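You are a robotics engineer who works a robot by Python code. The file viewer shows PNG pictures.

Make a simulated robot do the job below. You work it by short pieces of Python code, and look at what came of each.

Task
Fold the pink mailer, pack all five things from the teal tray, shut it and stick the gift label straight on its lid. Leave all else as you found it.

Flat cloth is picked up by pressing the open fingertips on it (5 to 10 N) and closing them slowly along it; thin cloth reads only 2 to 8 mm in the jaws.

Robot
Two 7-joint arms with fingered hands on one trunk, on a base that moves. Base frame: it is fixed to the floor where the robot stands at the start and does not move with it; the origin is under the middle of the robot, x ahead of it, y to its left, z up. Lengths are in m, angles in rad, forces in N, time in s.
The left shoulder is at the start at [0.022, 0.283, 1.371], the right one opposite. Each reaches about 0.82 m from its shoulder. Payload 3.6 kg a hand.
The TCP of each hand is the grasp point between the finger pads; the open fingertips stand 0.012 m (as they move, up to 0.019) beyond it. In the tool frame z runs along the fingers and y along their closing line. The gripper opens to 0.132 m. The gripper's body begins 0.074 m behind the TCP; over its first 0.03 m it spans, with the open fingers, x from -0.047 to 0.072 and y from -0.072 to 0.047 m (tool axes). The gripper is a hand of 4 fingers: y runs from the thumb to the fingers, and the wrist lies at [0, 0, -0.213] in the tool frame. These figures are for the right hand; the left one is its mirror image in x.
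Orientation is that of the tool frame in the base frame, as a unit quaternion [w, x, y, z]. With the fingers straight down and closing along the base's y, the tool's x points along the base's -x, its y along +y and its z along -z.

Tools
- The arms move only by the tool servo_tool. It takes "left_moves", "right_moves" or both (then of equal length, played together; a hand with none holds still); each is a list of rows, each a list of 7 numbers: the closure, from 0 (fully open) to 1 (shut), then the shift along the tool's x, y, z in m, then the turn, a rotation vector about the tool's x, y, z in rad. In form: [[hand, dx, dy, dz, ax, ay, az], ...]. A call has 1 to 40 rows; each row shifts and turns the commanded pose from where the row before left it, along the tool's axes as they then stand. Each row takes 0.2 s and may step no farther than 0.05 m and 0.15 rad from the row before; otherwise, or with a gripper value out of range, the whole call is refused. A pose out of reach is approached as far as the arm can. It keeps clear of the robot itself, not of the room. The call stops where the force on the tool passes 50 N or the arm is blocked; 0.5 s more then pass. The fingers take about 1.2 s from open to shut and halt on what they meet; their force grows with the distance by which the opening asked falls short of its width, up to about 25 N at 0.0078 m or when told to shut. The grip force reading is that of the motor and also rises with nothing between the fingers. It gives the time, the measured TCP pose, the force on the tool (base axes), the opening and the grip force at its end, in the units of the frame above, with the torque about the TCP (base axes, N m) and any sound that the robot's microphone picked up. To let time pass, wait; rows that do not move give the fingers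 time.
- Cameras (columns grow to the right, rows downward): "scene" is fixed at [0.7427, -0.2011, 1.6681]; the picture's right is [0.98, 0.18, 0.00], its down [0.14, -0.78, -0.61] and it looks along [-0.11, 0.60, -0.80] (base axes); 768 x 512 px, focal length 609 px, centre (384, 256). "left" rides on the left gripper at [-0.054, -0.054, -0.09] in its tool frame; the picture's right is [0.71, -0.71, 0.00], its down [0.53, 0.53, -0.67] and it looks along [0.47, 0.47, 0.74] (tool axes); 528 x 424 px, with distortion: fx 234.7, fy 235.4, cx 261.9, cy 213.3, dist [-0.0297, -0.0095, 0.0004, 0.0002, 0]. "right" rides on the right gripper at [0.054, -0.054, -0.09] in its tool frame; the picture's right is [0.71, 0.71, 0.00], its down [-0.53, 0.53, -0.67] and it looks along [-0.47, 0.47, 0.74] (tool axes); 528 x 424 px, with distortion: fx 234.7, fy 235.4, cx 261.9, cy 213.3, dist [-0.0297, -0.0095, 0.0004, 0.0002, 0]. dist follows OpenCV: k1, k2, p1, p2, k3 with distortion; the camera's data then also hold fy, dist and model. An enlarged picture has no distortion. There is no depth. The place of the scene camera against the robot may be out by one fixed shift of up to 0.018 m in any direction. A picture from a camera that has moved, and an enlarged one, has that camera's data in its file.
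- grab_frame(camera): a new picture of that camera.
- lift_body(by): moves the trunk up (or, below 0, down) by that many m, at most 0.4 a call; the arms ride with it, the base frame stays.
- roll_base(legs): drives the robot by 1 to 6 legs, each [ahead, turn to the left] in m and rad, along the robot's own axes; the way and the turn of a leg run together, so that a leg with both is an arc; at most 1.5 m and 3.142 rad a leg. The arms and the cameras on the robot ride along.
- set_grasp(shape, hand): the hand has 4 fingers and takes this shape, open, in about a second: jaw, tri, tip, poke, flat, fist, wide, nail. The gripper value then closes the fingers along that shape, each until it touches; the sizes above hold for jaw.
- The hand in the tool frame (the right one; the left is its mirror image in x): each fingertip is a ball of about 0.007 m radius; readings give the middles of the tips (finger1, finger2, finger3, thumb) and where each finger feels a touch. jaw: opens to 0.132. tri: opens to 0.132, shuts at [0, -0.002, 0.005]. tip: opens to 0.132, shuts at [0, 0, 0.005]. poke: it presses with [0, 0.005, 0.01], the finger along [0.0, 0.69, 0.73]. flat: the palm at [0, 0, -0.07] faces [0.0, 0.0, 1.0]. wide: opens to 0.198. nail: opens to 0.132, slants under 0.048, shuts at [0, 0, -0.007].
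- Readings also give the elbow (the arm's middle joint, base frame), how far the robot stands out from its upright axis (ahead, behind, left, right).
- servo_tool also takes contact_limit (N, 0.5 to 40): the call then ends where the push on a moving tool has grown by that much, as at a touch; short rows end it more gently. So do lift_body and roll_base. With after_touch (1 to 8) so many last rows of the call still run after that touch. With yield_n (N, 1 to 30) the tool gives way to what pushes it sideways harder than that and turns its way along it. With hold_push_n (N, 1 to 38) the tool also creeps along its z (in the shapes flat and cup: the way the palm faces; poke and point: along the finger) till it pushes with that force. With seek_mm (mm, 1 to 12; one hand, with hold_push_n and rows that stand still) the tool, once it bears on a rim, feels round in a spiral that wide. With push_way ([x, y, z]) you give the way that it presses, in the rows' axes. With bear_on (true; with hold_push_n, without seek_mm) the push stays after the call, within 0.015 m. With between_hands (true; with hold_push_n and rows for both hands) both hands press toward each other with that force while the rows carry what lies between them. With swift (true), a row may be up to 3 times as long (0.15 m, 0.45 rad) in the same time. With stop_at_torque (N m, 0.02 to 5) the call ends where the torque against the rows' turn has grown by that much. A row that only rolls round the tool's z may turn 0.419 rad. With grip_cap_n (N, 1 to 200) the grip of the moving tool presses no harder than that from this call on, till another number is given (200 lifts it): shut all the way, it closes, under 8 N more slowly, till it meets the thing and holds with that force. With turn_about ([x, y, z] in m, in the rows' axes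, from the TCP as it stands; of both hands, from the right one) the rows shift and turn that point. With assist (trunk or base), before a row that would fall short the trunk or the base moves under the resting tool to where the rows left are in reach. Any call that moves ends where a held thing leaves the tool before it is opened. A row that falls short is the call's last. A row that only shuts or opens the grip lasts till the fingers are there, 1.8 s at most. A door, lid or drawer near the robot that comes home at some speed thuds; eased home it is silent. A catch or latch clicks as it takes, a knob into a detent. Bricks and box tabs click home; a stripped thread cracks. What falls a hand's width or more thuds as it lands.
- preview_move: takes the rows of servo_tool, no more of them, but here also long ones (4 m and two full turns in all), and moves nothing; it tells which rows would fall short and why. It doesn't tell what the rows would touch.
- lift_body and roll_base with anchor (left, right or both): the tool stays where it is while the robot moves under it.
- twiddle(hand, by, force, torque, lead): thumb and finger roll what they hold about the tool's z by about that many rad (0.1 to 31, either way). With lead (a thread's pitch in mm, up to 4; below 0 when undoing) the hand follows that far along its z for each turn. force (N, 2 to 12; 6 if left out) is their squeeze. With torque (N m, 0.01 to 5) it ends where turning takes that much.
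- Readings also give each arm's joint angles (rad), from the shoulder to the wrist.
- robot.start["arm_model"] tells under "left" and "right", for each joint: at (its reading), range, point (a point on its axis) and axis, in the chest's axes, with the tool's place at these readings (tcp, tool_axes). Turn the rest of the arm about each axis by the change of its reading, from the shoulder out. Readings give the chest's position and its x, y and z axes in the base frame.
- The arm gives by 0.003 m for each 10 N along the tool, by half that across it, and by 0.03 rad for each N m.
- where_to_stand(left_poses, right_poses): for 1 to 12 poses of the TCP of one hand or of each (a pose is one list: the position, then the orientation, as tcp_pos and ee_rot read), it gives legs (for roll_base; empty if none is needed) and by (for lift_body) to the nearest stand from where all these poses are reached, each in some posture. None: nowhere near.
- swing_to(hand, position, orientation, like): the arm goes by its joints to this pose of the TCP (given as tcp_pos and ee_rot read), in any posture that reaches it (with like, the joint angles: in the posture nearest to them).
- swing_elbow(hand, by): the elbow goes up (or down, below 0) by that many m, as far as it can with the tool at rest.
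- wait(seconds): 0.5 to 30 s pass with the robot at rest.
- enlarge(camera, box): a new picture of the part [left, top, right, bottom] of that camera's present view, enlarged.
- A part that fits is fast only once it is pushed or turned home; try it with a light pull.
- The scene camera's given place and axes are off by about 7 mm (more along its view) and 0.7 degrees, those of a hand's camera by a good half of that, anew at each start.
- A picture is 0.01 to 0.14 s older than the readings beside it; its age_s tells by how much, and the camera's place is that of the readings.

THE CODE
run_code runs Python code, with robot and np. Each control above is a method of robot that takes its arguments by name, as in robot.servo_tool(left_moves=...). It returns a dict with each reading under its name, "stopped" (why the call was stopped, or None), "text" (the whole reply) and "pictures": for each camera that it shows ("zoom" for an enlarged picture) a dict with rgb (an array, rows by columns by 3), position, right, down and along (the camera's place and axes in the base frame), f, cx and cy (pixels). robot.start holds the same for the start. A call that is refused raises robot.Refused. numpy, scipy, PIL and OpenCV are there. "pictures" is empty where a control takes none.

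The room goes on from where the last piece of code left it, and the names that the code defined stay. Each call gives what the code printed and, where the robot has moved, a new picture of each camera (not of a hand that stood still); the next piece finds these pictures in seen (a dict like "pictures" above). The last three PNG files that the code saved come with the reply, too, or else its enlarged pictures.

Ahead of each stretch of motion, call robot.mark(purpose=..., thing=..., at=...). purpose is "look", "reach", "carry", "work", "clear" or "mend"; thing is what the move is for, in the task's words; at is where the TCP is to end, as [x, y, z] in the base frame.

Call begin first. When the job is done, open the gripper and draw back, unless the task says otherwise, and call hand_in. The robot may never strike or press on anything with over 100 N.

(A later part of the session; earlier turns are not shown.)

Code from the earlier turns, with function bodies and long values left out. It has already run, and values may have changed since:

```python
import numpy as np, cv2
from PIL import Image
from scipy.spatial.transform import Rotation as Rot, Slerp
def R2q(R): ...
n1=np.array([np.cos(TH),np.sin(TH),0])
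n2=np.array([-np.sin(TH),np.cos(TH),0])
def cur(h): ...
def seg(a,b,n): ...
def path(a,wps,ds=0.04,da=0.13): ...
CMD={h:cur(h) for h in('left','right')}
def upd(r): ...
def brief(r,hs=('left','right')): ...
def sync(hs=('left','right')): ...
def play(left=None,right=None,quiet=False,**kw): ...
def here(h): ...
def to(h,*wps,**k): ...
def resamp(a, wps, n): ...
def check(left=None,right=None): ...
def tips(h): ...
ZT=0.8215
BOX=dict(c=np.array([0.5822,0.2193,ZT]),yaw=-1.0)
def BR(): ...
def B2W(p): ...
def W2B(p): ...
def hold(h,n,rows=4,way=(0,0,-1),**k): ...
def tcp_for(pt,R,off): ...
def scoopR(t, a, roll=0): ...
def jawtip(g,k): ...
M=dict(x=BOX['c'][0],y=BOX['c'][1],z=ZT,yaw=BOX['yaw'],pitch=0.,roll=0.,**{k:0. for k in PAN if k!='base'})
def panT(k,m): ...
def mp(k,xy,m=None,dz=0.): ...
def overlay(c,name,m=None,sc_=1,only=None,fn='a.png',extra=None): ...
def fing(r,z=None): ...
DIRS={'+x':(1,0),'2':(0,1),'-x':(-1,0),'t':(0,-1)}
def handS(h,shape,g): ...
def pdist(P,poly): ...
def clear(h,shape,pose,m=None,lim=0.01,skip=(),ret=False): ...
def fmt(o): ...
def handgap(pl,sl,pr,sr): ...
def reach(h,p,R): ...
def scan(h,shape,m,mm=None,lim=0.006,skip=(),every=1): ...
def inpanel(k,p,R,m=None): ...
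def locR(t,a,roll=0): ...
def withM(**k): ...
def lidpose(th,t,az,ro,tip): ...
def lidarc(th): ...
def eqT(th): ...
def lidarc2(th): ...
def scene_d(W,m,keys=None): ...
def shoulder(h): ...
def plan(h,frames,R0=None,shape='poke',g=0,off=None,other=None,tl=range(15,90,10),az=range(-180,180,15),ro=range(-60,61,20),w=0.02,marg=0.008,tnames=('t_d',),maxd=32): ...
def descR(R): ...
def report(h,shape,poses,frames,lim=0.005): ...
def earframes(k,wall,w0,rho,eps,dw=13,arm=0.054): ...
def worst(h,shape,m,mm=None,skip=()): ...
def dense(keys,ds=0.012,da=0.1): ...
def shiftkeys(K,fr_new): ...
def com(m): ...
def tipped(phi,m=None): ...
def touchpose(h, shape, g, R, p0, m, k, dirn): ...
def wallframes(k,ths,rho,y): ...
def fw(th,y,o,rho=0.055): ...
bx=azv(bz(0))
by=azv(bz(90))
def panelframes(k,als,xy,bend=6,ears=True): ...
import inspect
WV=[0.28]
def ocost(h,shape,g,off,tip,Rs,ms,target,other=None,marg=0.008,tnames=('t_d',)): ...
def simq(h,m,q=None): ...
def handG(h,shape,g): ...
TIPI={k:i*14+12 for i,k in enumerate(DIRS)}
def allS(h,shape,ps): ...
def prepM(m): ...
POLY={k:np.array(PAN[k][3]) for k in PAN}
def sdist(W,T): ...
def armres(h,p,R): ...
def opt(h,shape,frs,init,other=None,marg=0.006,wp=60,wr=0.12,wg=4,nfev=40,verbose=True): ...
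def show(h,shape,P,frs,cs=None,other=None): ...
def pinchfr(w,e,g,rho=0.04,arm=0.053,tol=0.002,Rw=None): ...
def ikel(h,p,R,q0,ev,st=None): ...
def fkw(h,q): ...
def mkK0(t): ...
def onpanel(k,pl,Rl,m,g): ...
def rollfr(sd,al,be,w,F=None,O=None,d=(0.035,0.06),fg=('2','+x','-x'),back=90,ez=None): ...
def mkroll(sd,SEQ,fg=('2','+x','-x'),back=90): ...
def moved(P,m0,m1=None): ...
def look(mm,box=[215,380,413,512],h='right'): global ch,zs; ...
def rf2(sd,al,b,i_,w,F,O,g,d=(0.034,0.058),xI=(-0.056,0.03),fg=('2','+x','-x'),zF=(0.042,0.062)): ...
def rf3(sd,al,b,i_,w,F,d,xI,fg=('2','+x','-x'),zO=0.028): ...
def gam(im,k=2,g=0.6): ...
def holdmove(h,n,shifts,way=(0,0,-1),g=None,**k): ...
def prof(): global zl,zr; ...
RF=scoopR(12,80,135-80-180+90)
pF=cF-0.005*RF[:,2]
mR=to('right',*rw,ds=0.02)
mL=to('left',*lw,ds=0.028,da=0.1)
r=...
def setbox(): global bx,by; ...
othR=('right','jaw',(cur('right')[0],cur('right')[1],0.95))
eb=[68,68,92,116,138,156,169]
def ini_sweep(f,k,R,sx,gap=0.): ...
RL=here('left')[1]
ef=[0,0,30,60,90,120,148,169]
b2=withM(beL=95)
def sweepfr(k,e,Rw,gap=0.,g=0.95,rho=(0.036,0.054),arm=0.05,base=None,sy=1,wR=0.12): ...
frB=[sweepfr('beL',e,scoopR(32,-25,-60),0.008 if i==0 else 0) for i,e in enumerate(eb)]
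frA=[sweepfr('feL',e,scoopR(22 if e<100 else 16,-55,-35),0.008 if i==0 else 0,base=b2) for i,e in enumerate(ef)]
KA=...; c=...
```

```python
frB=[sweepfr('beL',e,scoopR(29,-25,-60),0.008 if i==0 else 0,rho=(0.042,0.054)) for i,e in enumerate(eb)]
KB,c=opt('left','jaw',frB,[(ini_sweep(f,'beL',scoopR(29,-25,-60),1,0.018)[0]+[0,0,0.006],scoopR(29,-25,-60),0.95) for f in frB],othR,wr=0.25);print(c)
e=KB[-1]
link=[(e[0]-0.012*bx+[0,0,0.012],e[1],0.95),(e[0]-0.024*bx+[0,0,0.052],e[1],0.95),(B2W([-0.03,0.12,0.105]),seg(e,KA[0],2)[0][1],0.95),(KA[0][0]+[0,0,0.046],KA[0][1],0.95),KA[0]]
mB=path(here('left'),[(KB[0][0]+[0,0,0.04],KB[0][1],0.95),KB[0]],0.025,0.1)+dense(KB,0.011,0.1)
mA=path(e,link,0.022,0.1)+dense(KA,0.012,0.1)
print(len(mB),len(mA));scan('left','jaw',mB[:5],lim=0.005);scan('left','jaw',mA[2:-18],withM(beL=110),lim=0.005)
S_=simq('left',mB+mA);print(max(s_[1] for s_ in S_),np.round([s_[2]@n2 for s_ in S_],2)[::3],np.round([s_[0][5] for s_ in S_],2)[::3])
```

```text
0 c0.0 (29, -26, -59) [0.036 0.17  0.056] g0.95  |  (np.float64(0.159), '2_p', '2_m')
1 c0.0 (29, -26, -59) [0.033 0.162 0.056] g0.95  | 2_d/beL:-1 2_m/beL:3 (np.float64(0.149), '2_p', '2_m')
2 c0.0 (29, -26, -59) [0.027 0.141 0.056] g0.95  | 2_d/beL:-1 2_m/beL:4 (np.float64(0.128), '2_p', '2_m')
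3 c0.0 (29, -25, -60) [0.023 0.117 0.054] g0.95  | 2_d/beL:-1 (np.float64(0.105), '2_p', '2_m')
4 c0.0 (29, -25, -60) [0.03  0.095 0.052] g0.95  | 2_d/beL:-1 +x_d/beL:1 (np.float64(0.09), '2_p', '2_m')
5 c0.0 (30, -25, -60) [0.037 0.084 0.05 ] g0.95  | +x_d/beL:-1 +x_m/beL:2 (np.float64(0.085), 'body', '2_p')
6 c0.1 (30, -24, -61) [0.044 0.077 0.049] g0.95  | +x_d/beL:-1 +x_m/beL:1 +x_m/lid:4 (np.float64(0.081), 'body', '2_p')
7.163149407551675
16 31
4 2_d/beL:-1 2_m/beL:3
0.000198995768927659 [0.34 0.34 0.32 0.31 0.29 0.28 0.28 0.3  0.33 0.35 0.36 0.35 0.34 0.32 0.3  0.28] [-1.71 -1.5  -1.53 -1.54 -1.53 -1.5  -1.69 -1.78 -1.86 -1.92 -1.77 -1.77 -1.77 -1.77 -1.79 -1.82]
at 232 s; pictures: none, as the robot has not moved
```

```python
robot.mark(purpose='work',thing='pink mailer: hold it down and crease the back-left ear inward',at=[float(x) for x in KB[-1][0]])
r=hold('right',18,4)
if check(left=mB):
    r=play(left=mB+[mB[-1]]*3)
    Image.fromarray(gam(robot.enlarge(camera='scene',box=[260,270,420,400])['pictures']['zoom']['rgb'],1.2,0.8)).save('c.png')
    if not r['stopped']:
        r=play(left=mA[:6])
        cs=robot.grab_frame(camera='scene')['pictures']['scene'];overlay(cs,'scene',withM(beL=90),sc_=2,fn='a.png')
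        cl=robot.grab_frame(camera='left')['pictures']['left'];overlay(cl,'left',withM(beL=90),sc_=2,fn='b.png')
```

```text
t 233.4 stopped: None
right p [0.5528, 0.0923, 0.8639] F [0.0, -4.8, 18.5] T [0.13, -0.01, 0.08] gap 0.0189 ff 21.8 q [1.096, 0.501, -1.33, 1.803, 1.121, -1.276, 0.712] elbow [ 0.5941 -0.2398  1.1077] v=-0.400
  > right_touch: [[0.0059, 0.0029, 0.0072], [0.0021, 0.0051, 0.0055], [-0.0046, -0.0033, 0.0052], [-0.002, -0.0042, 0.0012]]
  > right joints allow a turn about the tool's z of: [2.967, -3.84]
PREVIEW: every row is in reach
t 238.1 stopped: None
left p [0.6348, 0.2363, 0.8712] F [-1.0, -0.3, -0.6] T [0.03, -0.01, 0.01] gap 0.0072 ff 0.1 q [0.504, 0.239, -0.564, 1.765, 0.319, -1.503, -0.7] elbow [0.2866 0.3774 0.963 ] v=0.279
right p [0.5528, 0.0924, 0.8638] F [-0.1, -4.4, 17.2] T [0.09, -0.03, 0.09] gap 0.0189 ff 21.6 q [1.096, 0.499, -1.33, 1.803, 1.121, -1.276, 0.712] elbow [ 0.5941 -0.2398  1.1077] v=-0.400
  > left_touch: [-, -, [0.0289, 0.0026, -0.0034], -]
  > right_touch: [[0.0064, 0.0027, 0.0059], [0.0026, 0.0047, 0.0047], [-0.0051, -0.0034, 0.0049], [-0.0025, -0.0053, 0.0014]]
  > left joints allow a turn about the tool's z of: [4.538, -1.222]
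t 239.8 stopped: None
left p [0.5656, 0.2511, 0.9242] F [0.5, 0.2, -0.1] T [0.02, -0.04, -0.02] gap 0.0078 ff 0.1 q [0.443, 0.311, -0.459, 2.075, 0.48, -1.784, -0.709] elbow [0.2607 0.3977 0.9604] v=0.306
right p [0.5528, 0.0924, 0.8638] F [0.6, -3.5, 18.0] T [0.09, -0.03, 0.08] gap 0.0189 ff 21.7 q [1.096, 0.499, -1.332, 1.801, 1.121, -1.276, 0.712] elbow [ 0.5934 -0.2409  1.1084] v=-0.401
  > right_touch: [[0.0058, 0.0032, 0.0066], [0.0021, 0.0048, 0.0059], [-0.0058, -0.0028, 0.0053], [-0.0015, -0.0045, 0.0011]]
  > left joints allow a turn about the tool's z of: [4.538, -1.396]
at 240 s; pictures: scene, left, c.png, a.png, b.png
```

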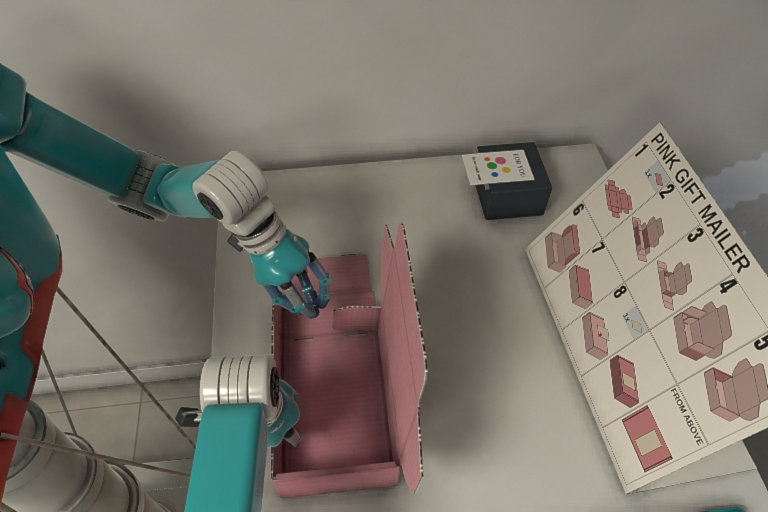

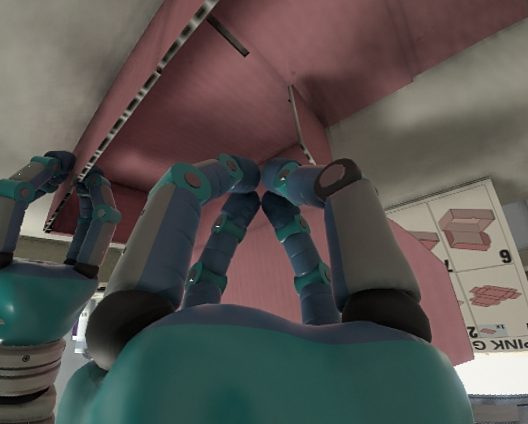

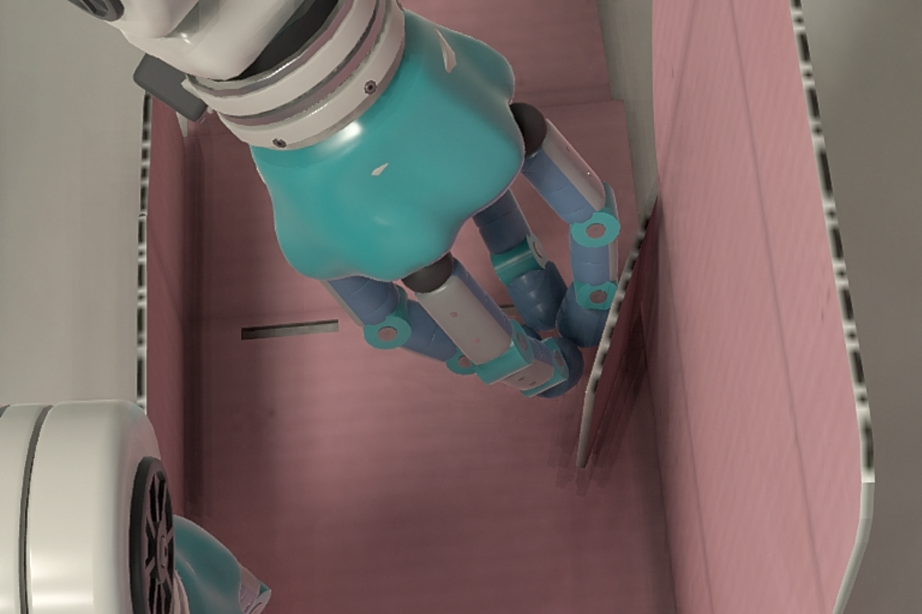

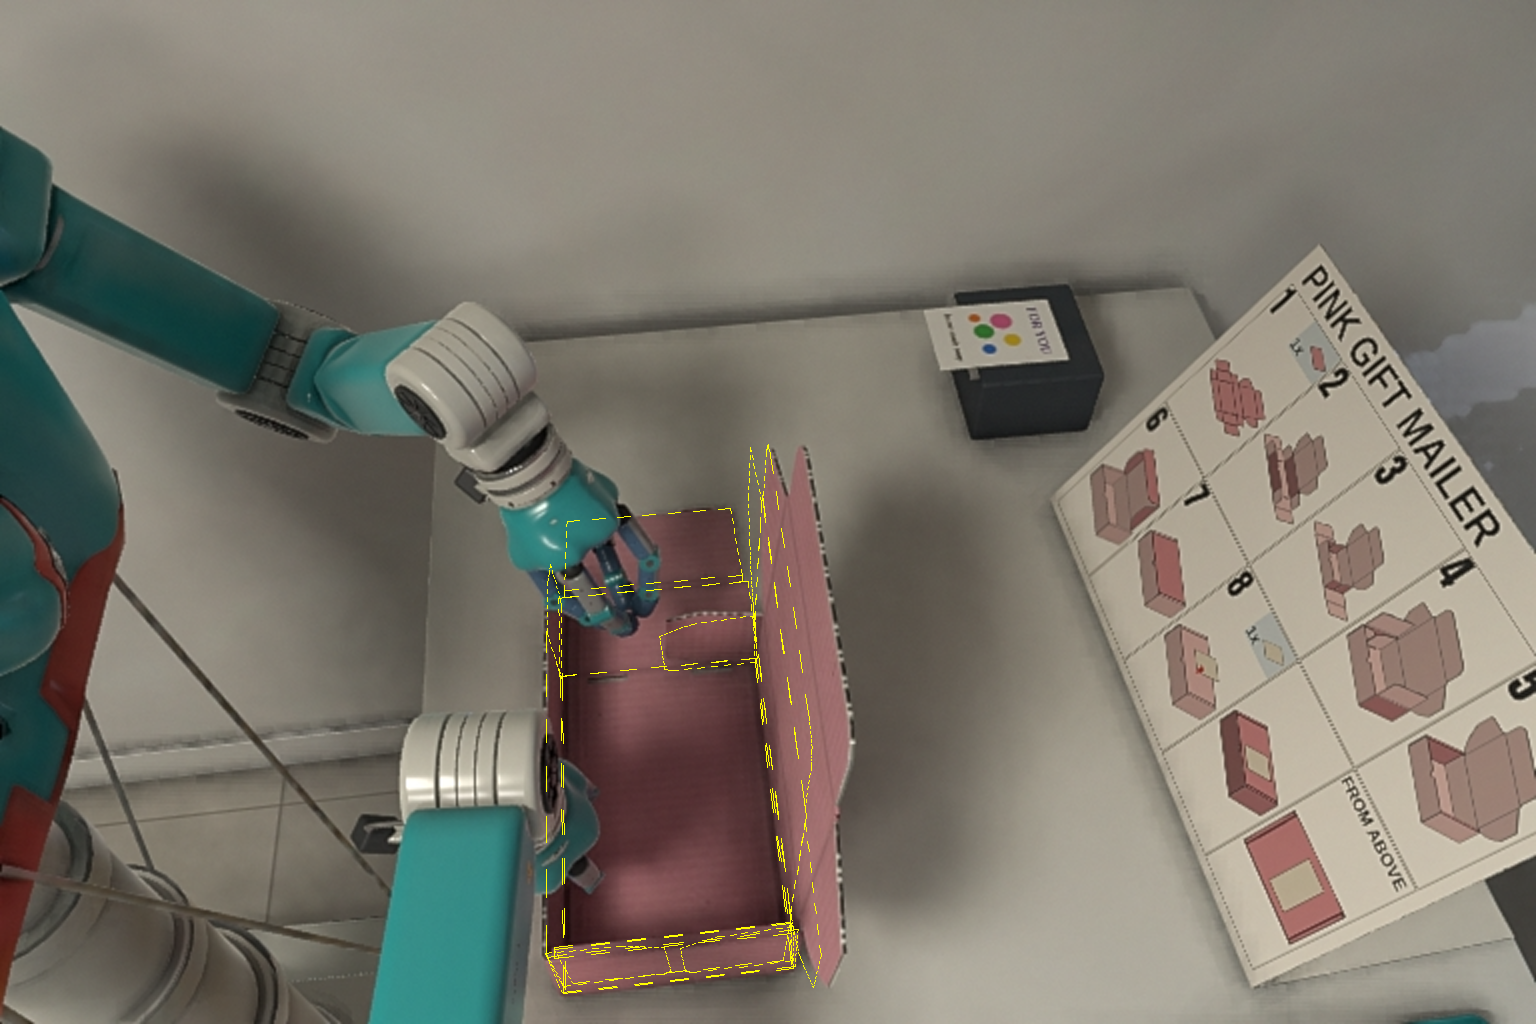

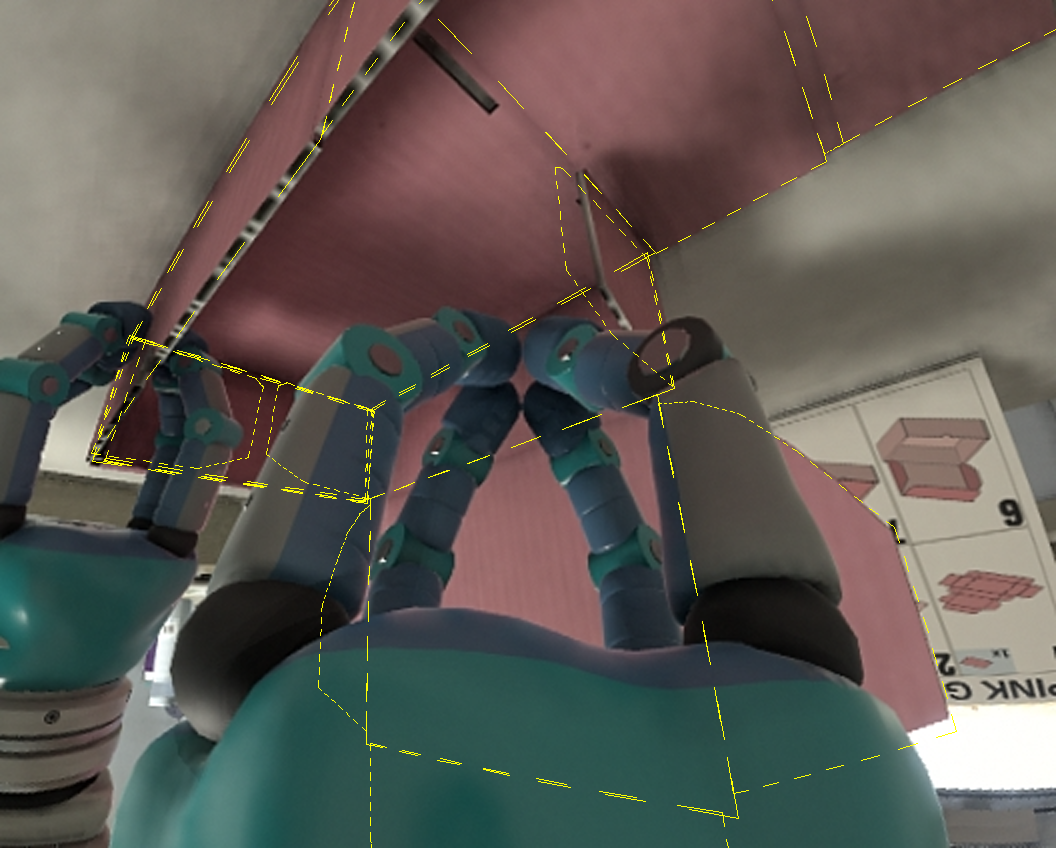

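```python
M.update(beL=85,back=87.5)
e=KA[-1];e2=(e[0]-0.004*bx-0.001*by,e[1],e[2])
mA2=mA[6:]+[e2]*4
if check(left=mA2):
    robot.mark(purpose='work',thing='pink mailer: crease the front-left ear inward',at=[float(x) for x in e2[0]])
    r=play(left=mA2)
    Image.fromarray(gam(robot.enlarge(camera='left',box=[100,0,420,240])['pictures']['zoom']['rgb'],1.6,0.7)).save('c.png')
    cs=robot.grab_frame(camera='scene')['pictures']['scene'];overlay(cs,'scene',withM(feL=169),sc_=2,fn='a.png')
    cl=robot.grab_frame(camera='left')['pictures']['left'];overlay(cl,'left',withM(feL=169),sc_=2,fn='b.png')
```

```text
PREVIEW: every row is in reach
t 245.6 stopped: None
left p [0.5611, 0.2119, 0.8792] F [2.8, 1.8, 2.9] T [-0.07, 0.15, -0.1] gap 0.0077 ff 0.1 q [0.595, 0.379, -0.672, 1.862, 0.735, -1.709, -0.553] elbow [0.2992 0.4138 0.9891] v=0.310
right p [0.5515, 0.0918, 0.8631] F [-2.4, -4.7, 17.4] T [0.08, -0.11, 0.12] gap 0.019 ff 21.5 q [1.094, 0.499, -1.333, 1.805, 1.119, -1.276, 0.714] elbow [ 0.5934 -0.2409  1.1084] v=-0.401
  > left_touch: [[-0.0363, 0.0009, -0.0178], -, -, -]
  > right_touch: [[0.0053, 0.0032, 0.0059], [0.0032, 0.0048, 0.0054], [-0.0055, -0.0028, 0.0061], [-0.0021, -0.0062, 0.001]]
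  > left joints allow a turn about the tool's z of: [2.967, -2.094]
at 246 s; pictures: scene, left, c.png, a.png, b.png
```

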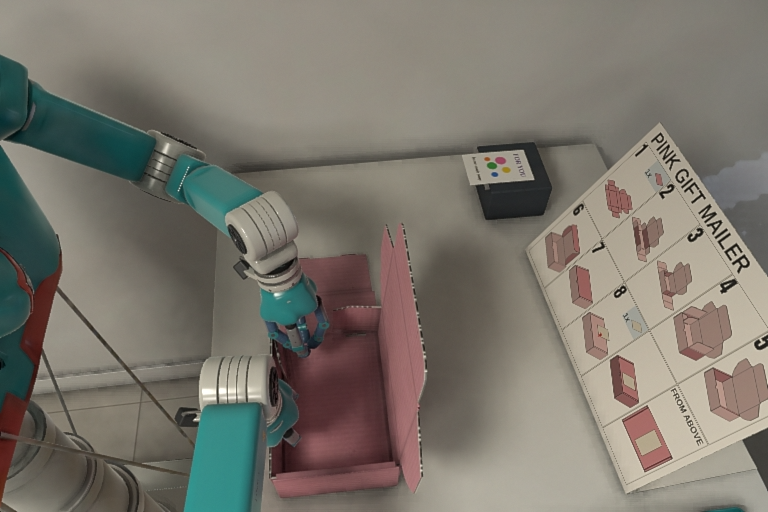

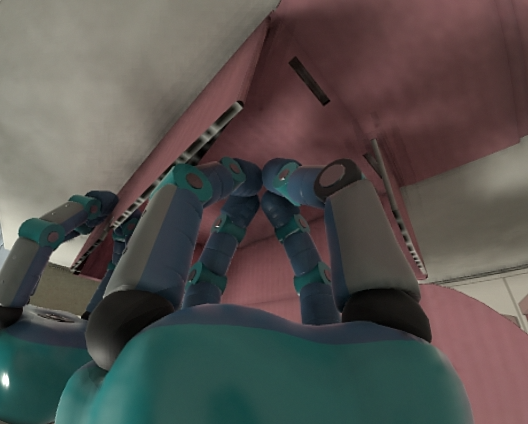

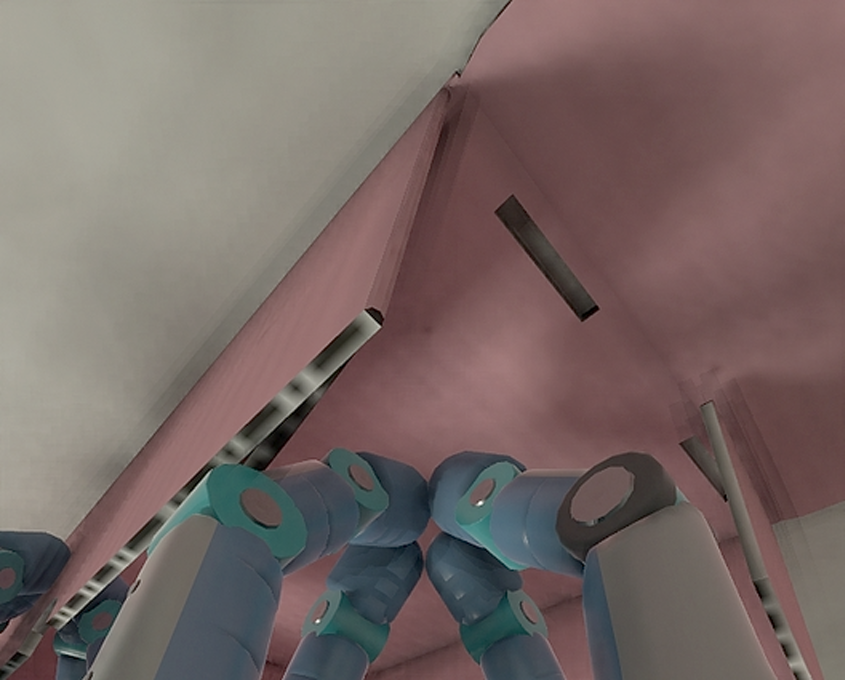

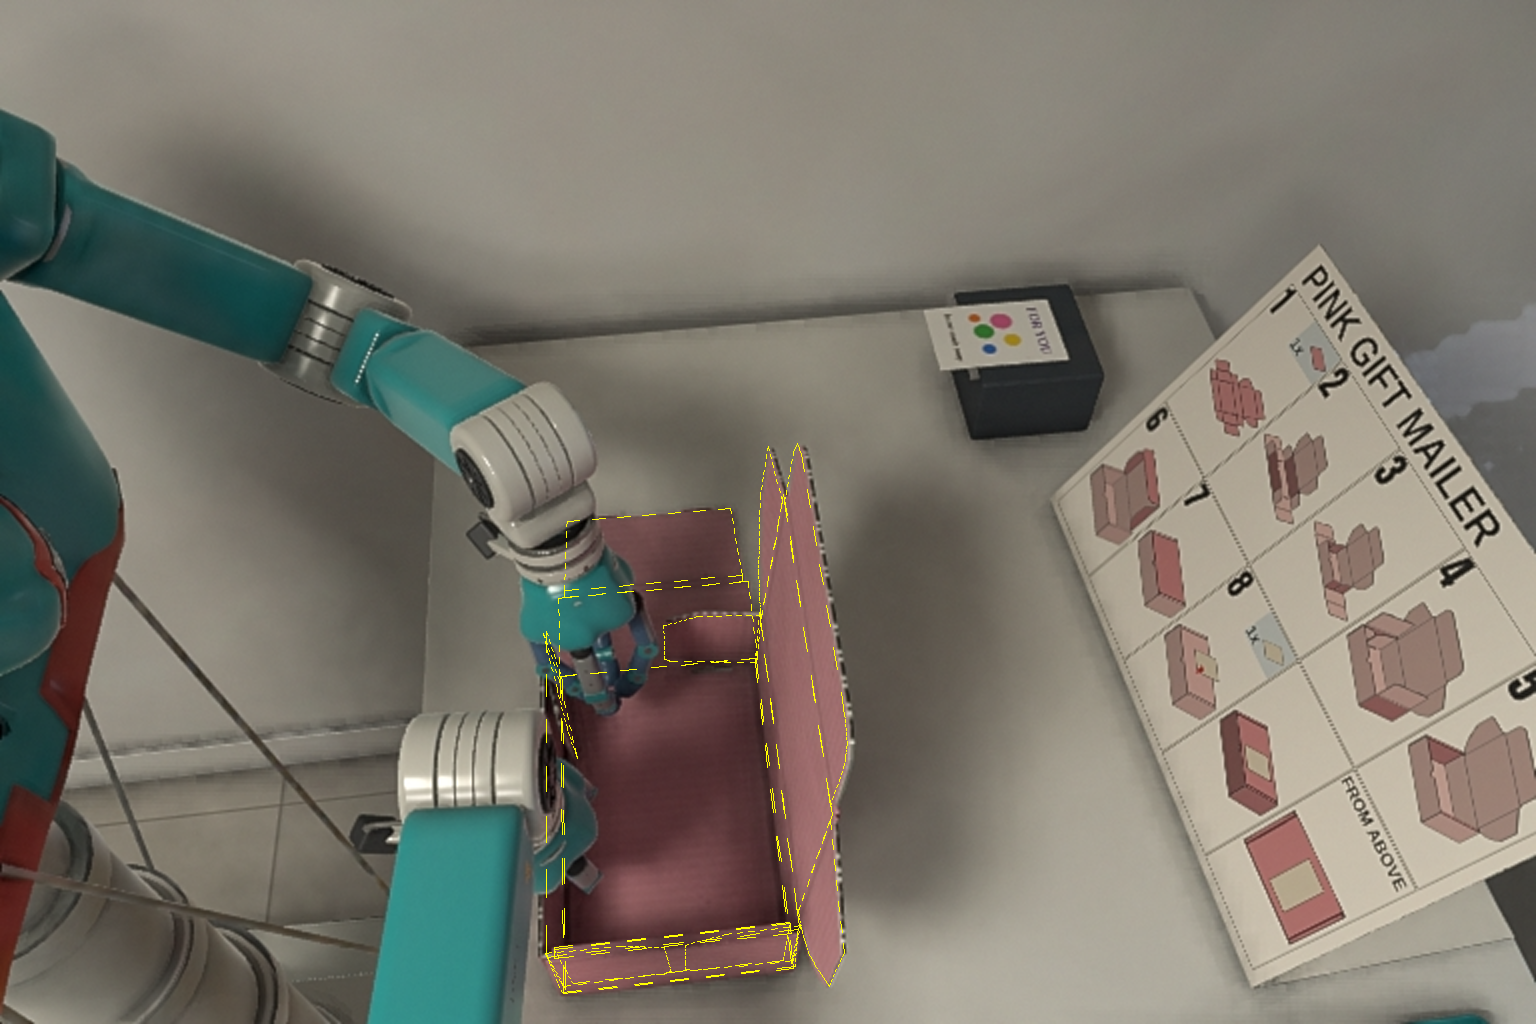

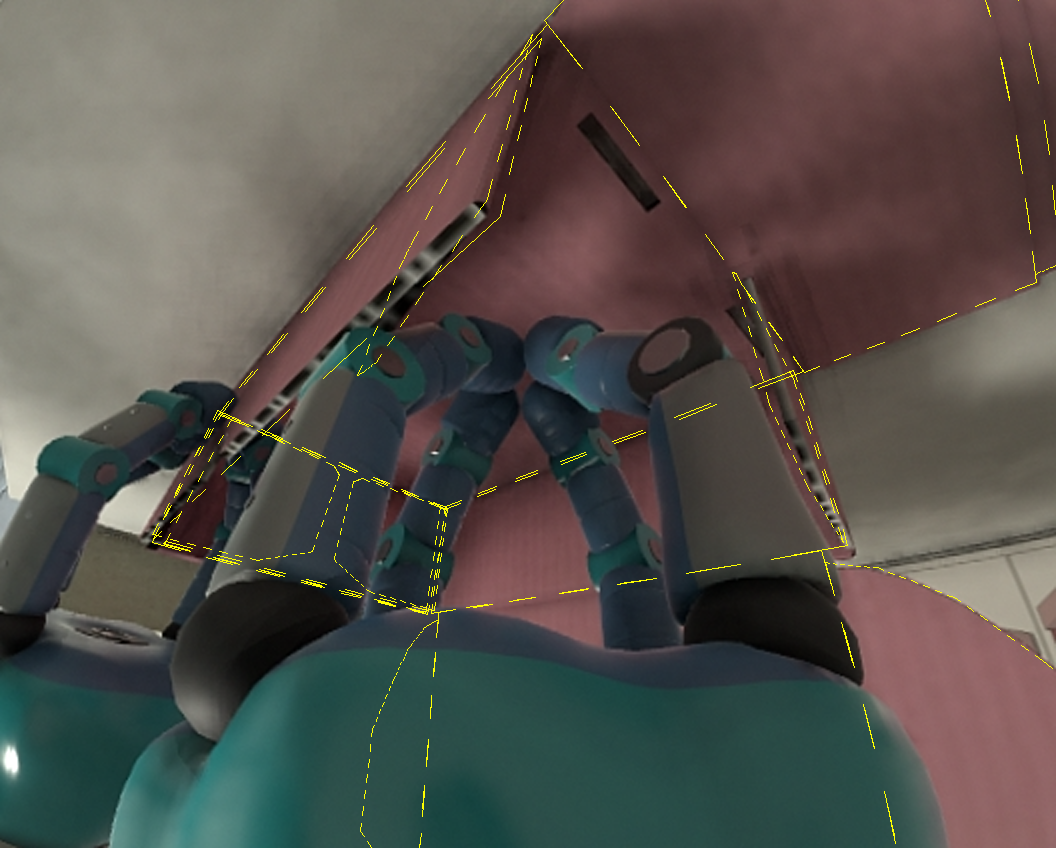

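```python
M.update(feL=88,front=87,oL=0,bL=0,iL=0)
othR=('right','jaw',(cur('right')[0],cur('right')[1],0.95))
def lfr(al,b,i_,g,Rw,O=None,d=(0.045,0.058),xI=(-0.055,-0.035),wR=0.15,zO=0.03,base=None):
    m=dict(base or M);m.update(oL=al,bL=b,iL=i_,feL=max(M['feL'],min(al,90)),beL=max(M['beL'],min(al,90)))
    t=[('2','iL',-1,(xI[0],0.2+d[0]),(xI[1],0.2+d[1]))]
    if O is not None: t.append(('-x','oL',-1,(-0.066,0.1202+zO),(0.05,0.186),O))
    return dict(m=m,touch=t,ok={'2':['iL','table'],'+x':['iL'],'-x':['oL','table'],'t':['oL']},marg=0.005,
       fn=lambda ps,W,f:[(ps[2]-g)*200 if g is not None else 0]+list(np.degrees(Rot.from_matrix(ps[1]@Rw.T).as_rotvec())*wR))
def RLs(t,a): return scoopR(t,a,45-a-180)
gS=0.45;WV[0]=0.33
SEQ=[(8,0,0,gS,RLs(52,-20),None),(25,1,1,gS,RLs(52,-25),None),(45,1,1,gS,RLs(52,-30),None),(65,1,2,gS,RLs(50,-35),None),(85,2,4,gS,RLs(48,-40),None),(90,8,17,gS,RLs(45,-45),None),(90,15,40,gS,RLs(42,-50),None),
 (90,24,61,gS,RLs(38,-55),None),(90,33,74,gS,RLs(32,-60),(0,0.012)),(90,40,86,gS,RLs(25,-60),(0,0.002))]
frL=[lfr(*q,d=(0.045,0.058) if q[2]<50 else (0.038,0.055)) for q in SEQ]
ini=[(tcp_for(mp('iL',(-0.048,0.25),f['m'],-0.0106),q[4],jawtip(gS,'2')),q[4],gS) for f,q in zip(frL,SEQ)]
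KL,c=opt('left','jaw',frL,ini,othR,nfev=40);print(c)
print(np.round([(k[0]-0.213*k[1][:,2])@n2 for k in KL],3))
```

```text
0 c7.2 (60, -17, -131) [-0.036  0.287  0.036] g0.45  2@iL(-56,258,-11) | 2_d/iL:-2 -x_d/table:-2 2_m/iL:0 -x_m/table:3 2_d/table:3 (np.float64(0.252), '+x_d', '2_m')
1 c5.8 (61, -26, -118) [-0.033  0.271  0.065] g0.45  2@iL(-56,246,-11) | 2_d/iL:-3 2_m/iL:0 (np.float64(0.241), '2_d', '2_m')
2 c3.5 (59, -34, -108) [-0.029  0.247  0.096] g0.45  2@iL(-56,245,-11) | 2_d/iL:-2 2_m/iL:0 (np.float64(0.214), '2_d', '2_m')
3 c0.7 (53, -38, -100) [-0.027  0.213  0.118] g0.45  2@iL(-55,245,-11) | 2_d/iL:-2 2_m/iL:1 (np.float64(0.181), '2_d', '2_p')
4 c0.0 (49, -41, -94) [-0.026  0.17   0.128] g0.45  2@iL(-54,245,-11) | 2_d/iL:0 (np.float64(0.14), '2_d', '2_p')
5 c0.0 (45, -45, -89) [-0.026  0.143  0.126] g0.45  2@iL(-55,245,-11) | 2_d/iL:0 (np.float64(0.114), '2_d', '2_p')
6 c0.0 (42, -49, -85) [-0.025  0.121  0.112] g0.45  2@iL(-55,245,-11) | 2_d/iL:0 (np.float64(0.091), '2_d', '2_p')
7 c0.0 (37, -53, -81) [-0.025  0.113  0.09 ] g0.45  2@iL(-55,238,-11) | 2_d/iL:0 (np.float64(0.081), '2_d', '2_m')
8 c0.1 (32, -57, -78) [-0.024  0.11   0.074] g0.45  2@iL(-55,238,-11) -x@oL(-51,169,-14) | 2_d/iL:-0 -x_d/oL:4 (np.float64(0.078), '2_d', '2_m')
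9 c0.3 (28, -57, -78) [-0.024  0.106  0.058] g0.45  2@iL(-55,245,-11) -x@oL(-51,155,-13) | 2_d/iL:-0 -x_d/oL:2 (np.float64(0.075), '2_d', '2_m')
55.9863487582288
[0.306 0.319 0.315 0.284 0.24  0.215 0.193 0.182 0.171 0.156]
at 246 s; pictures: none, as the robot has not moved
```

```python
def RLs(t,a,th=45): return scoopR(t,a,th-a-180)
SEQ=[(9,0,0,gS,RLs(60,-18,12),None),(25,1,1,gS,RLs(62,-24,20),None),(45,1,1,gS,RLs(60,-30,30),None),(65,1,2,gS,RLs(54,-36,38),None),(85,2,4,gS,RLs(48,-40,44),None),(90,8,17,gS,RLs(45,-45),None),(90,15,40,gS,RLs(42,-48),None),
 (90,24,61,gS,RLs(38,-50),None),(90,33,74,gS,RLs(33,-50),(0,0.012)),(90,40,86,gS,RLs(27,-45),(0,0.002))]
frL=[lfr(*q,d=(0.045,0.058) if q[2]<50 else (0.038,0.055),xI=(-0.053,-0.035)) for q in SEQ]
KL,c=opt('left','jaw',frL,KL,othR,nfev=40);print(c)
MT=tipped(13);k0=KL[0]
W,_,_=allS('left','jaw',k0);print([np.round(W2B(W[TIPI[k]]),3).tolist() for k in DIRS]);print('under tipped:',fmt(clear('left','jaw',k0,MT,0.012)))
preS=(k0[0]-0.045*bx+0.012*by+[0,0,0.004],k0[1],gS);print('pre',fmt(clear('left','jaw',preS,MT,0.015)))
pl=here('left')
w1=(pl[0]+[0,0,0.04]+0.008*bx,pl[1],0.9)
w2=(B2W([-0.05,0.19,0.11]),RLs(35,-40,55),0.6);w3=(preS[0]+[0,0,0.04],RLs(54,-20,18),gS)
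m=path(pl,[w1,w2,w3,preS,k0]+KL[1:]);S_=simq('left',m);print(len(m),np.round([s_[2]@n2 for s_ in S_],2),np.round([s_[0][5] for s_ in S_],2)[::3],max(s_[1] for s_ in S_))
for ev in (0.2,0.26,0.32):
    q,e,el=ikel('left',w3[0],w3[1],np.array([-0.3,0.2,0,2.2,0,-0.6,-1.7]),ev);print(ev,np.round(q,2),round(e,2),np.round([el@n1,el@n2,el[2]],3))
    S_=simq('left',path(w3,[preS,k0]+KL[1:]),q);print('   ',np.round([s_[2]@n2 for s_ in S_],2),np.round([s_[0][5] for s_ in S_],2)[::3],max(s_[1] for s_ in S_))
```

```text
0 c0.7 (64, -20, -147) [-0.033  0.267  0.045] g0.45  2@iL(-53,249,-11) | 2_d/iL:-0 2_m/iL:0 2_d/table:4 (np.float64(0.225), '+x_d', '2_m')
1 c0.3 (63, -26, -136) [-0.031  0.26   0.075] g0.45  2@iL(-53,245,-11) | 2_d/iL:-0 2_m/iL:0 (np.float64(0.225), '+x_d', '2_p')
2 c0.4 (60, -32, -121) [-0.027  0.242  0.104] g0.45  2@iL(-53,245,-11) | 2_d/iL:-1 2_m/iL:0 (np.float64(0.214), '2_d', '2_m')
3 c0.1 (55, -37, -108) [-0.025  0.211  0.123] g0.45  2@iL(-53,245,-11) | 2_d/iL:-1 2_m/iL:1 (np.float64(0.181), '2_d', '2_p')
4 c0.1 (49, -40, -97) [-0.024  0.169  0.13 ] g0.45  2@iL(-53,245,-11) | 2_d/iL:0 (np.float64(0.14), '2_d', '2_p')
5 c0.0 (45, -44, -91) [-0.024  0.143  0.127] g0.45  2@iL(-53,245,-11) | 2_d/iL:0 (np.float64(0.114), '2_d', '2_p')
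6 c0.0 (42, -47, -87) [-0.023  0.121  0.114] g0.45  2@iL(-53,245,-11) | 2_d/iL:0 (np.float64(0.091), '2_d', '2_p')
7 c0.0 (38, -48, -87) [-0.023  0.114  0.093] g0.45  2@iL(-53,238,-11) | 2_d/iL:0 (np.float64(0.081), '2_d', '2_m')
8 c0.0 (33, -48, -87) [-0.023  0.11   0.078] g0.45  2@iL(-53,239,-11) -x@oL(-48,171,-15) | 2_d/iL:-0 (np.float64(0.077), '2_d', '2_m')
9 c0.2 (30, -45, -90) [-0.022  0.106  0.061] g0.45  2@iL(-52,246,-11) -x@oL(-48,157,-13) | 2_d/iL:0 -x_d/oL:2 (np.float64(0.074), '2_d', '2_m')
38.88961577927632
[[-0.032, 0.227, 0.065], [-0.053, 0.249, 0.01], [-0.027, 0.304, 0.021], [-0.005, 0.283, 0.076]]
under tipped: 2_d/table:4 2_m/table:6 2_d/iL:10
pre 2_d/table:8 2_m/table:10
32 [0.31 0.31 0.33 0.36 0.38 0.41 0.43 0.46 0.47 0.48 0.49 0.5  0.51 0.51 0.52 0.5  0.49 0.48 0.48 0.49 0.5  0.5  0.51 0.51 0.5  0.49 0.48 0.46 0.44
 0.43 0.41 0.4 ] [-1.75 -1.69 -1.43 -1.2  -0.95 -0.61 -0.5  -0.51 -0.7  -1.03 -1.2 ] 4.014772911450038e-05
0.2 [-0.3   0.03  0.18  2.38  0.56 -1.27 -2.97] 0.04 [0.136 0.247 0.915]
    [0.29 0.33 0.32 0.32 0.32 0.32 0.32 0.32 0.31 0.3  0.29 0.27 0.25 0.24 0.24 0.24 0.24] [-0.98 -0.72 -1.   -1.36 -1.64 -1.71] 8.69858068450288e-05
0.26 [-0.31  0.07  0.16  2.38  0.56 -1.24 -2.93] 0.0 [0.132 0.26  0.916]
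    [0.29 0.33 0.33 0.32 0.32 0.32 0.32 0.32 0.31 0.3  0.29 0.27 0.26 0.24 0.24 0.24 0.24] [-0.98 -0.72 -1.   -1.36 -1.64 -1.71] 1.8364240948509164e-05
0.32 [-0.33  0.28  0.05  2.37  0.56 -1.13 -2.73] 0.0 [0.124 0.32  0.929]
    [0.32 0.33 0.32 0.32 0.32 0.32 0.32 0.32 0.31 0.3  0.29 0.27 0.25 0.24 0.24 0.24 0.24] [-0.91 -0.72 -1.   -1.36 -1.64 -1.71] 6.679334280826784e-05
at 246 s; pictures: none, as the robot has not moved
```

```python
SEQ[0]=(10,0,0,gS,RLs(62,-20,24),None);SEQ[1]=(25,1,1,gS,RLs(62,-25,28),None);SEQ[2]=(45,1,1,gS,RLs(60,-30,34),None)
frL=[lfr(*q,d=(0.045,0.058) if q[2]<50 else (0.038,0.055),xI=(-0.053,-0.035),wR=0.4 if q[0]<30 else 0.15) for q in SEQ]
KL,c=opt('left','jaw',frL,KL,othR,nfev=30,verbose=False);show('left','jaw',KL[:4],frL[:4])
k0=KL[0];print('under tipped:',fmt(clear('left','jaw',k0,MT,0.012)))
preS=(k0[0]-0.042*bx+0.010*by+[0,0,0.004],k0[1],gS);print('pre',fmt(clear('left','jaw',preS,MT,0.015)))
w1=(pl[0]+[0,0,0.05]+0.010*bx+0.01*by,scoopR(20,-50,-38),0.9);w1b=(B2W([-0.03,0.125,0.125]),scoopR(26,-45,-48),gS)
m1=path(pl,[(pl[0]+[0,0,0.022]+0.006*bx,pl[1],0.95),w1,w1b],0.022,0.1);S_=simq('left',m1);print(np.round([s_[2]@n2 for s_ in S_],2));q0=S_[-1][0]
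scan('left','jaw',m1[2:],withM(feL=120),0.008)
w3=(preS[0]+[0,0,0.03],RLs(56,-20,26),gS)
q3,e,el=ikel('left',w3[0],w3[1],np.array([-0.33,0.28,0.05,2.37,0.56,-1.13,-2.73]),0.30);print(np.round(q0,2),np.round(q3,2),e)
for t in np.linspace(0,1,9):
    p,R,el=fkw('left',q0+(q3-q0)*t);print(np.round(W2B(p),3),descR(R),'v%.3f'%(el@n2),fmt(clear('left','jaw',(p,R,gS),lim=0.03)))
S_=simq('left',path(w3,[preS,k0]+KL[1:]),q3);print(np.round([s_[2]@n2 for s_ in S_],2),np.round([s_[0][6] for s_ in S_],2))
```

```text
0 c0.0 (63, -20, -136) [-0.033  0.274  0.042] g0.45  2@iL(-54,249,-11) | 2_d/iL:-1 2_m/iL:-0 
1 c0.0 (63, -25, -127) [-0.031  0.265  0.071] g0.45  2@iL(-54,245,-11) | 2_d/iL:-2 2_m/iL:-0 
2 c0.0 (61, -32, -117) [-0.028  0.245  0.101] g0.45  2@iL(-53,245,-11) | 2_d/iL:-1 2_m/iL:0 
3 c0.0 (55, -37, -106) [-0.025  0.211  0.122] g0.45  2@iL(-53,245,-11) | 2_d/iL:-1 2_m/iL:1 
under tipped: 2_d/table:6 -x_d/table:7 2_d/iL:7 2_m/table:10 2_m/iL:10 -x_m/table:11
pre 2_d/table:10 -x_d/table:11 2_m/table:14 -x_m/table:15
[0.31 0.31 0.32 0.32 0.34 0.37]
[ 0.53  0.54 -0.54  2.12  0.78 -1.69 -0.61] [-0.35  0.21  0.09  2.32  0.61 -1.07 -2.71] 2.4844598794146375e-13
[-0.03   0.125  0.125] (26, -45, -48) v0.366 -x_d/front:28 -x_d/feL:29
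[-0.034  0.121  0.12 ] (32, -50, -53) v0.361 -x_d/front:20 -x_d/feL:20
[-0.036  0.124  0.116] (37, -51, -61) v0.356 -x_d/feL:15 -x_d/front:16
[-0.036  0.134  0.112] (43, -50, -70) v0.350 -x_d/feL:21 -x_d/front:24
[-0.038  0.151  0.108] (47, -46, -81) v0.342 
[-0.041  0.176  0.102] (51, -41, -93) v0.334 2_d/feL:27 2_d/front:28
[-0.047  0.207  0.094] (53, -35, -106) v0.324 
[-0.058  0.243  0.085] (55, -28, -119) v0.312 
[-0.075  0.284  0.076] (56, -20, -134) v0.300 
[0.3  0.3  0.3  0.3  0.3  0.3  0.3  0.3  0.29 0.28 0.26 0.25 0.24 0.23 0.23 0.23] [-2.92 -2.9  -2.89 -2.83 -2.77 -2.68 -2.59 -2.45 -2.32 -2.2  -2.09 -2.   -1.96 -1.95 -1.94 -1.92]
at 246 s; pictures: none, as the robot has not moved
```

```python
robot.mark(purpose='reach',thing='pink mailer: under the left side panel',at=[float(x) for x in k0[0]])
r=play(left=m1)
cl=robot.grab_frame(camera='left')['pictures']['left'];overlay(cl,'left',sc_=2,fn='b.png')
r=upd(robot.swing_to(hand='left',position=[float(x) for x in w3[0]],orientation=[float(x) for x in R2q(w3[1])],like=[float(x) for x in q3]));brief(r);CMD['left']=(w3[0],w3[1]);print(cur('left')[0]-w3[0])
zs=robot.enlarge(camera='scene',box=[250,240,430,360])['pictures']['zoom'];overlay(zs,'scene',sc_=1.5,fn='a.png')
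```

```text
t 247.3 stopped: None
left p [0.5497, 0.2595, 0.9469] F [0.9, -0.3, -0.1] T [0.04, -0.01, -0.02] gap 0.0671 ff 0.0 q [0.538, 0.538, -0.524, 2.136, 0.78, -1.702, -0.614] elbow [0.2682 0.4623 1.0009] v=0.366
right p [0.5515, 0.0919, 0.8631] F [-2.5, -3.4, 18.1] T [0.07, -0.04, 0.04] gap 0.019 ff 21.9 q [1.094, 0.499, -1.333, 1.803, 1.119, -1.274, 0.714] elbow [ 0.5929 -0.2384  1.1075] v=-0.399
  > right_touch: [[0.0057, 0.0027, 0.0061], [0.0033, 0.0048, 0.0055], [-0.0047, -0.0032, 0.0059], [-0.0023, -0.0066, 0.0016]]
  > left joints allow a turn about the tool's z of: [4.363, -4.014]
t 250.1 stopped: None
left p [0.463, 0.4003, 0.8973] F [-0.1, 0.9, -0.9] T [0.0, 0.01, 0.0] gap 0.0719 ff 0.1 q [-0.344, 0.295, 0.054, 2.327, 0.597, -1.021, -2.621] elbow [0.0201 0.3463 0.9326] v=0.326
right p [0.5515, 0.0919, 0.8631] F [-1.6, -3.8, 18.1] T [0.07, -0.12, 0.09] gap 0.019 ff 22.4 q [1.096, 0.499, -1.332, 1.803, 1.119, -1.276, 0.714] elbow [ 0.5929 -0.2384  1.1075] v=-0.399
  > right_touch: [[0.0059, 0.0026, 0.0062], [0.0026, 0.0055, 0.0065], [-0.0049, -0.0029, 0.0053], [-0.0014, -0.0061, 0.0011]]
[ 0.001   0.0009 -0.0006]
at 250 s; pictures: scene, left, b.png, a.png
```

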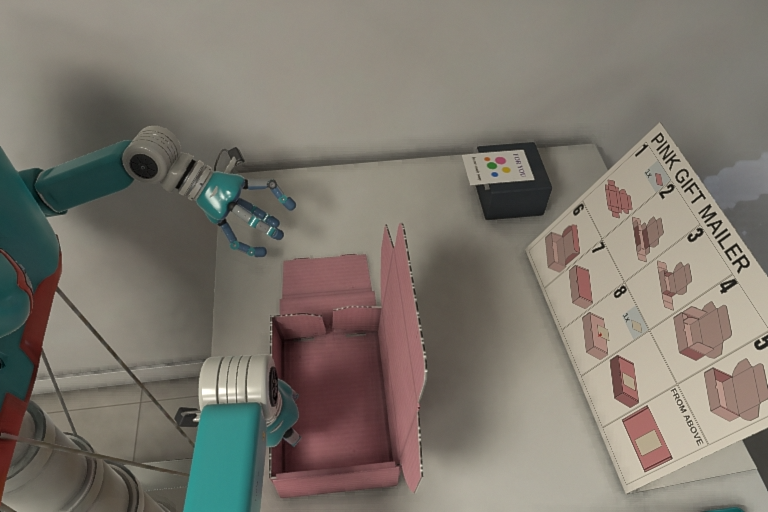

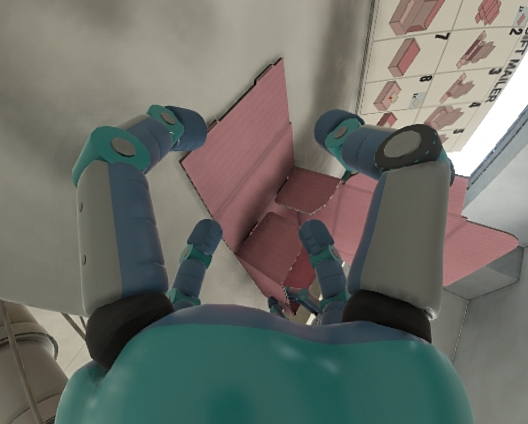

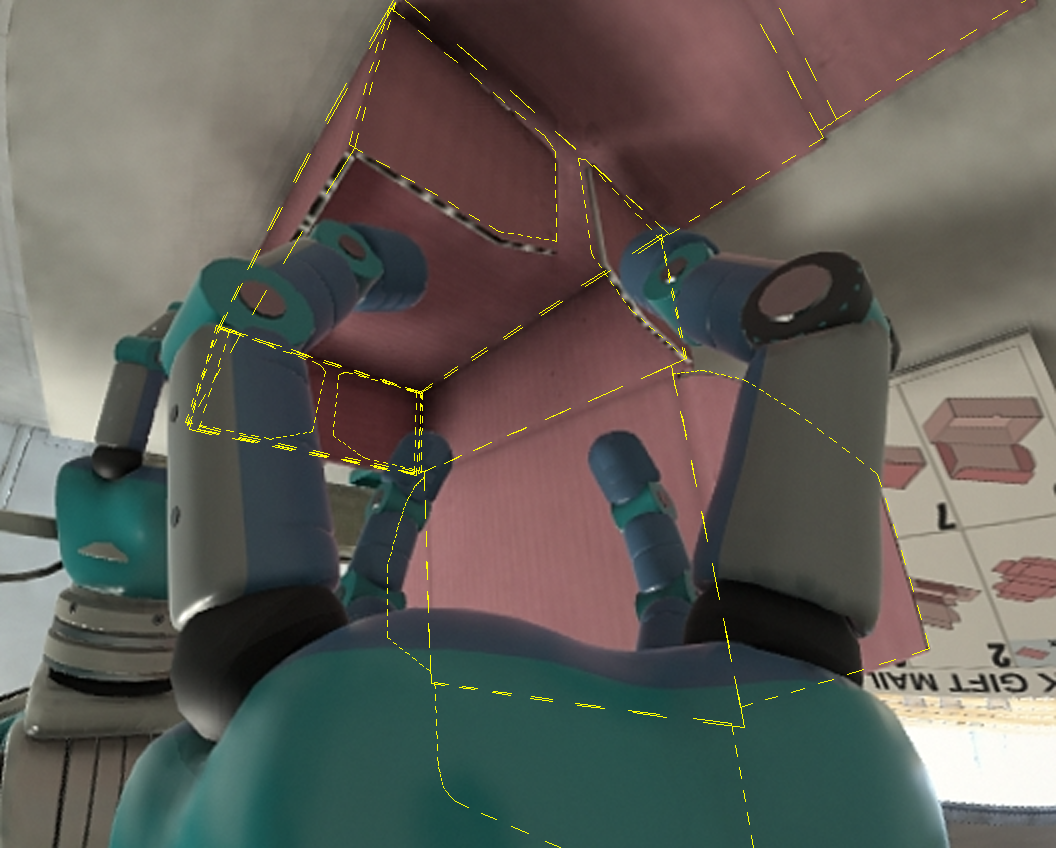

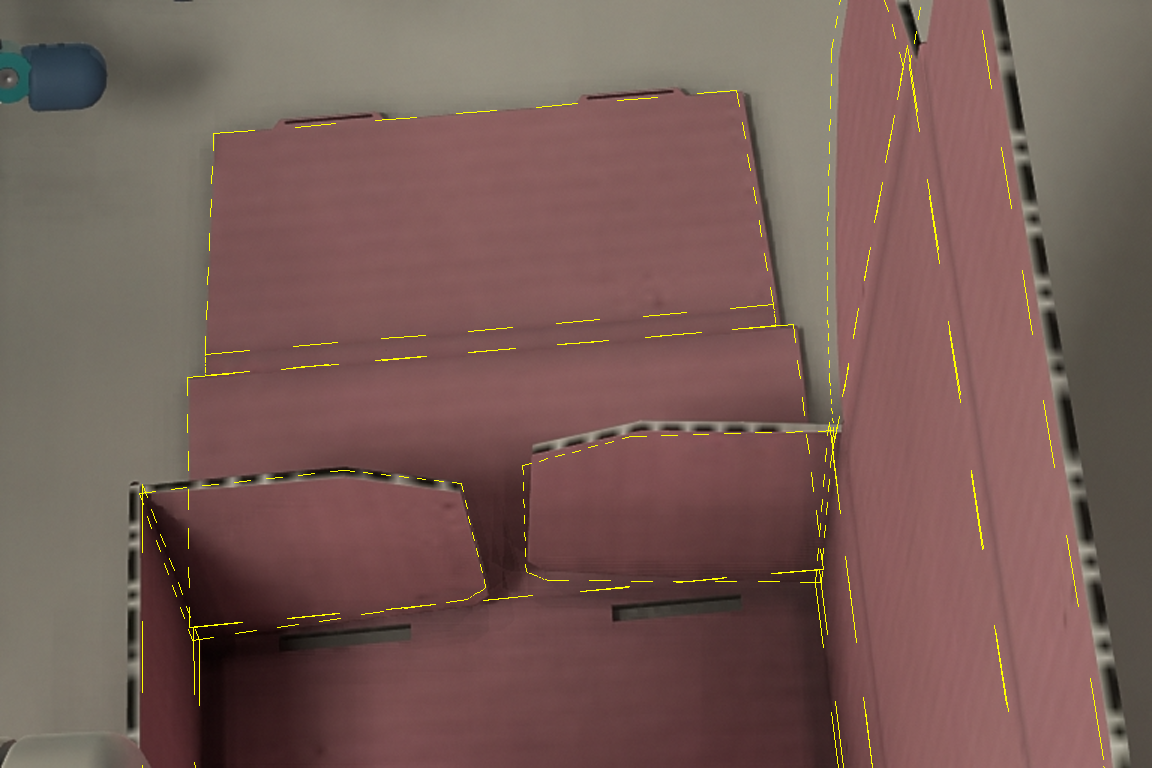

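```python
M.update(feL=90,beL=82.5,back=86.5)
pr=cur('right');pinR=inpanel('front',pr[0]+0.001*pr[1][:,2],pr[1])[0];RRh=here('right')[1]
def rtip(phi): return (panT('front',tipped(phi))[0]@pinR+panT('front',tipped(phi))[1]-0.001*pr[1][:,2],RRh,1.0)
offR=np.array([0,0,0.008])
mR=[(rtip(0)[0]+offR*0.6,RRh,1.0)]+[(rtip(ph)[0]+offR,RRh,1.0) for ph in(0.5,2,4,6.5,9,11,13)]
mL=resamp(here('left'),[preS],len(mR))
if check(left=mL,right=mR):
    robot.mark(purpose='work',thing='pink mailer: tip it back to get under the left side panel',at=[float(x) for x in rtip(13)[0]])
    r=play(left=mL,right=mR);print(cur('right')[0]-rtip(13)[0]);sync(('right',))
    MT=tipped(13)
    cl=robot.grab_frame(camera='left')['pictures']['left'];overlay(cl,'left',MT,sc_=2,fn='b.png')
    zs=robot.enlarge(camera='scene',box=[200,180,470,360])['pictures']['zoom'];overlay(zs,'scene',MT,sc_=1.5,fn='a.png')
```

```text
PREVIEW: every row is in reach
t 252.2 stopped: None
left p [0.4624, 0.3997, 0.8661] F [0.1, 0.5, 0.4] T [0.02, 0.01, -0.02] gap 0.0719 ff 0.0 q [-0.414, 0.475, -0.096, 2.194, 0.607, -0.6, -2.585] elbow [-0.0139  0.3825  0.9601] v=0.370
right p [0.5642, 0.0939, 0.8957] F [0.4, -0.2, -0.4] T [-0.05, 0.08, -0.01] gap 0.0184 ff 22.4 q [1.15, 0.517, -1.285, 1.806, 1.201, -1.325, 0.698] elbow [ 0.5995 -0.2379  1.1273] v=-0.400
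  > right_touch: [[0.0055, 0.0029, 0.0069], [0.0032, 0.0051, 0.0033], [-0.0038, -0.0018, 0.0018], [-0.0029, -0.0046, 0.0019]]
  > left joints allow a turn about the tool's z of: [2.618, -1.92]
  > right joints allow a turn about the tool's z of: [2.793, -3.84]
[-0.0004 -0.0019 -0.0013]
at 252 s; pictures: scene, right, left, b.png, a.png
```

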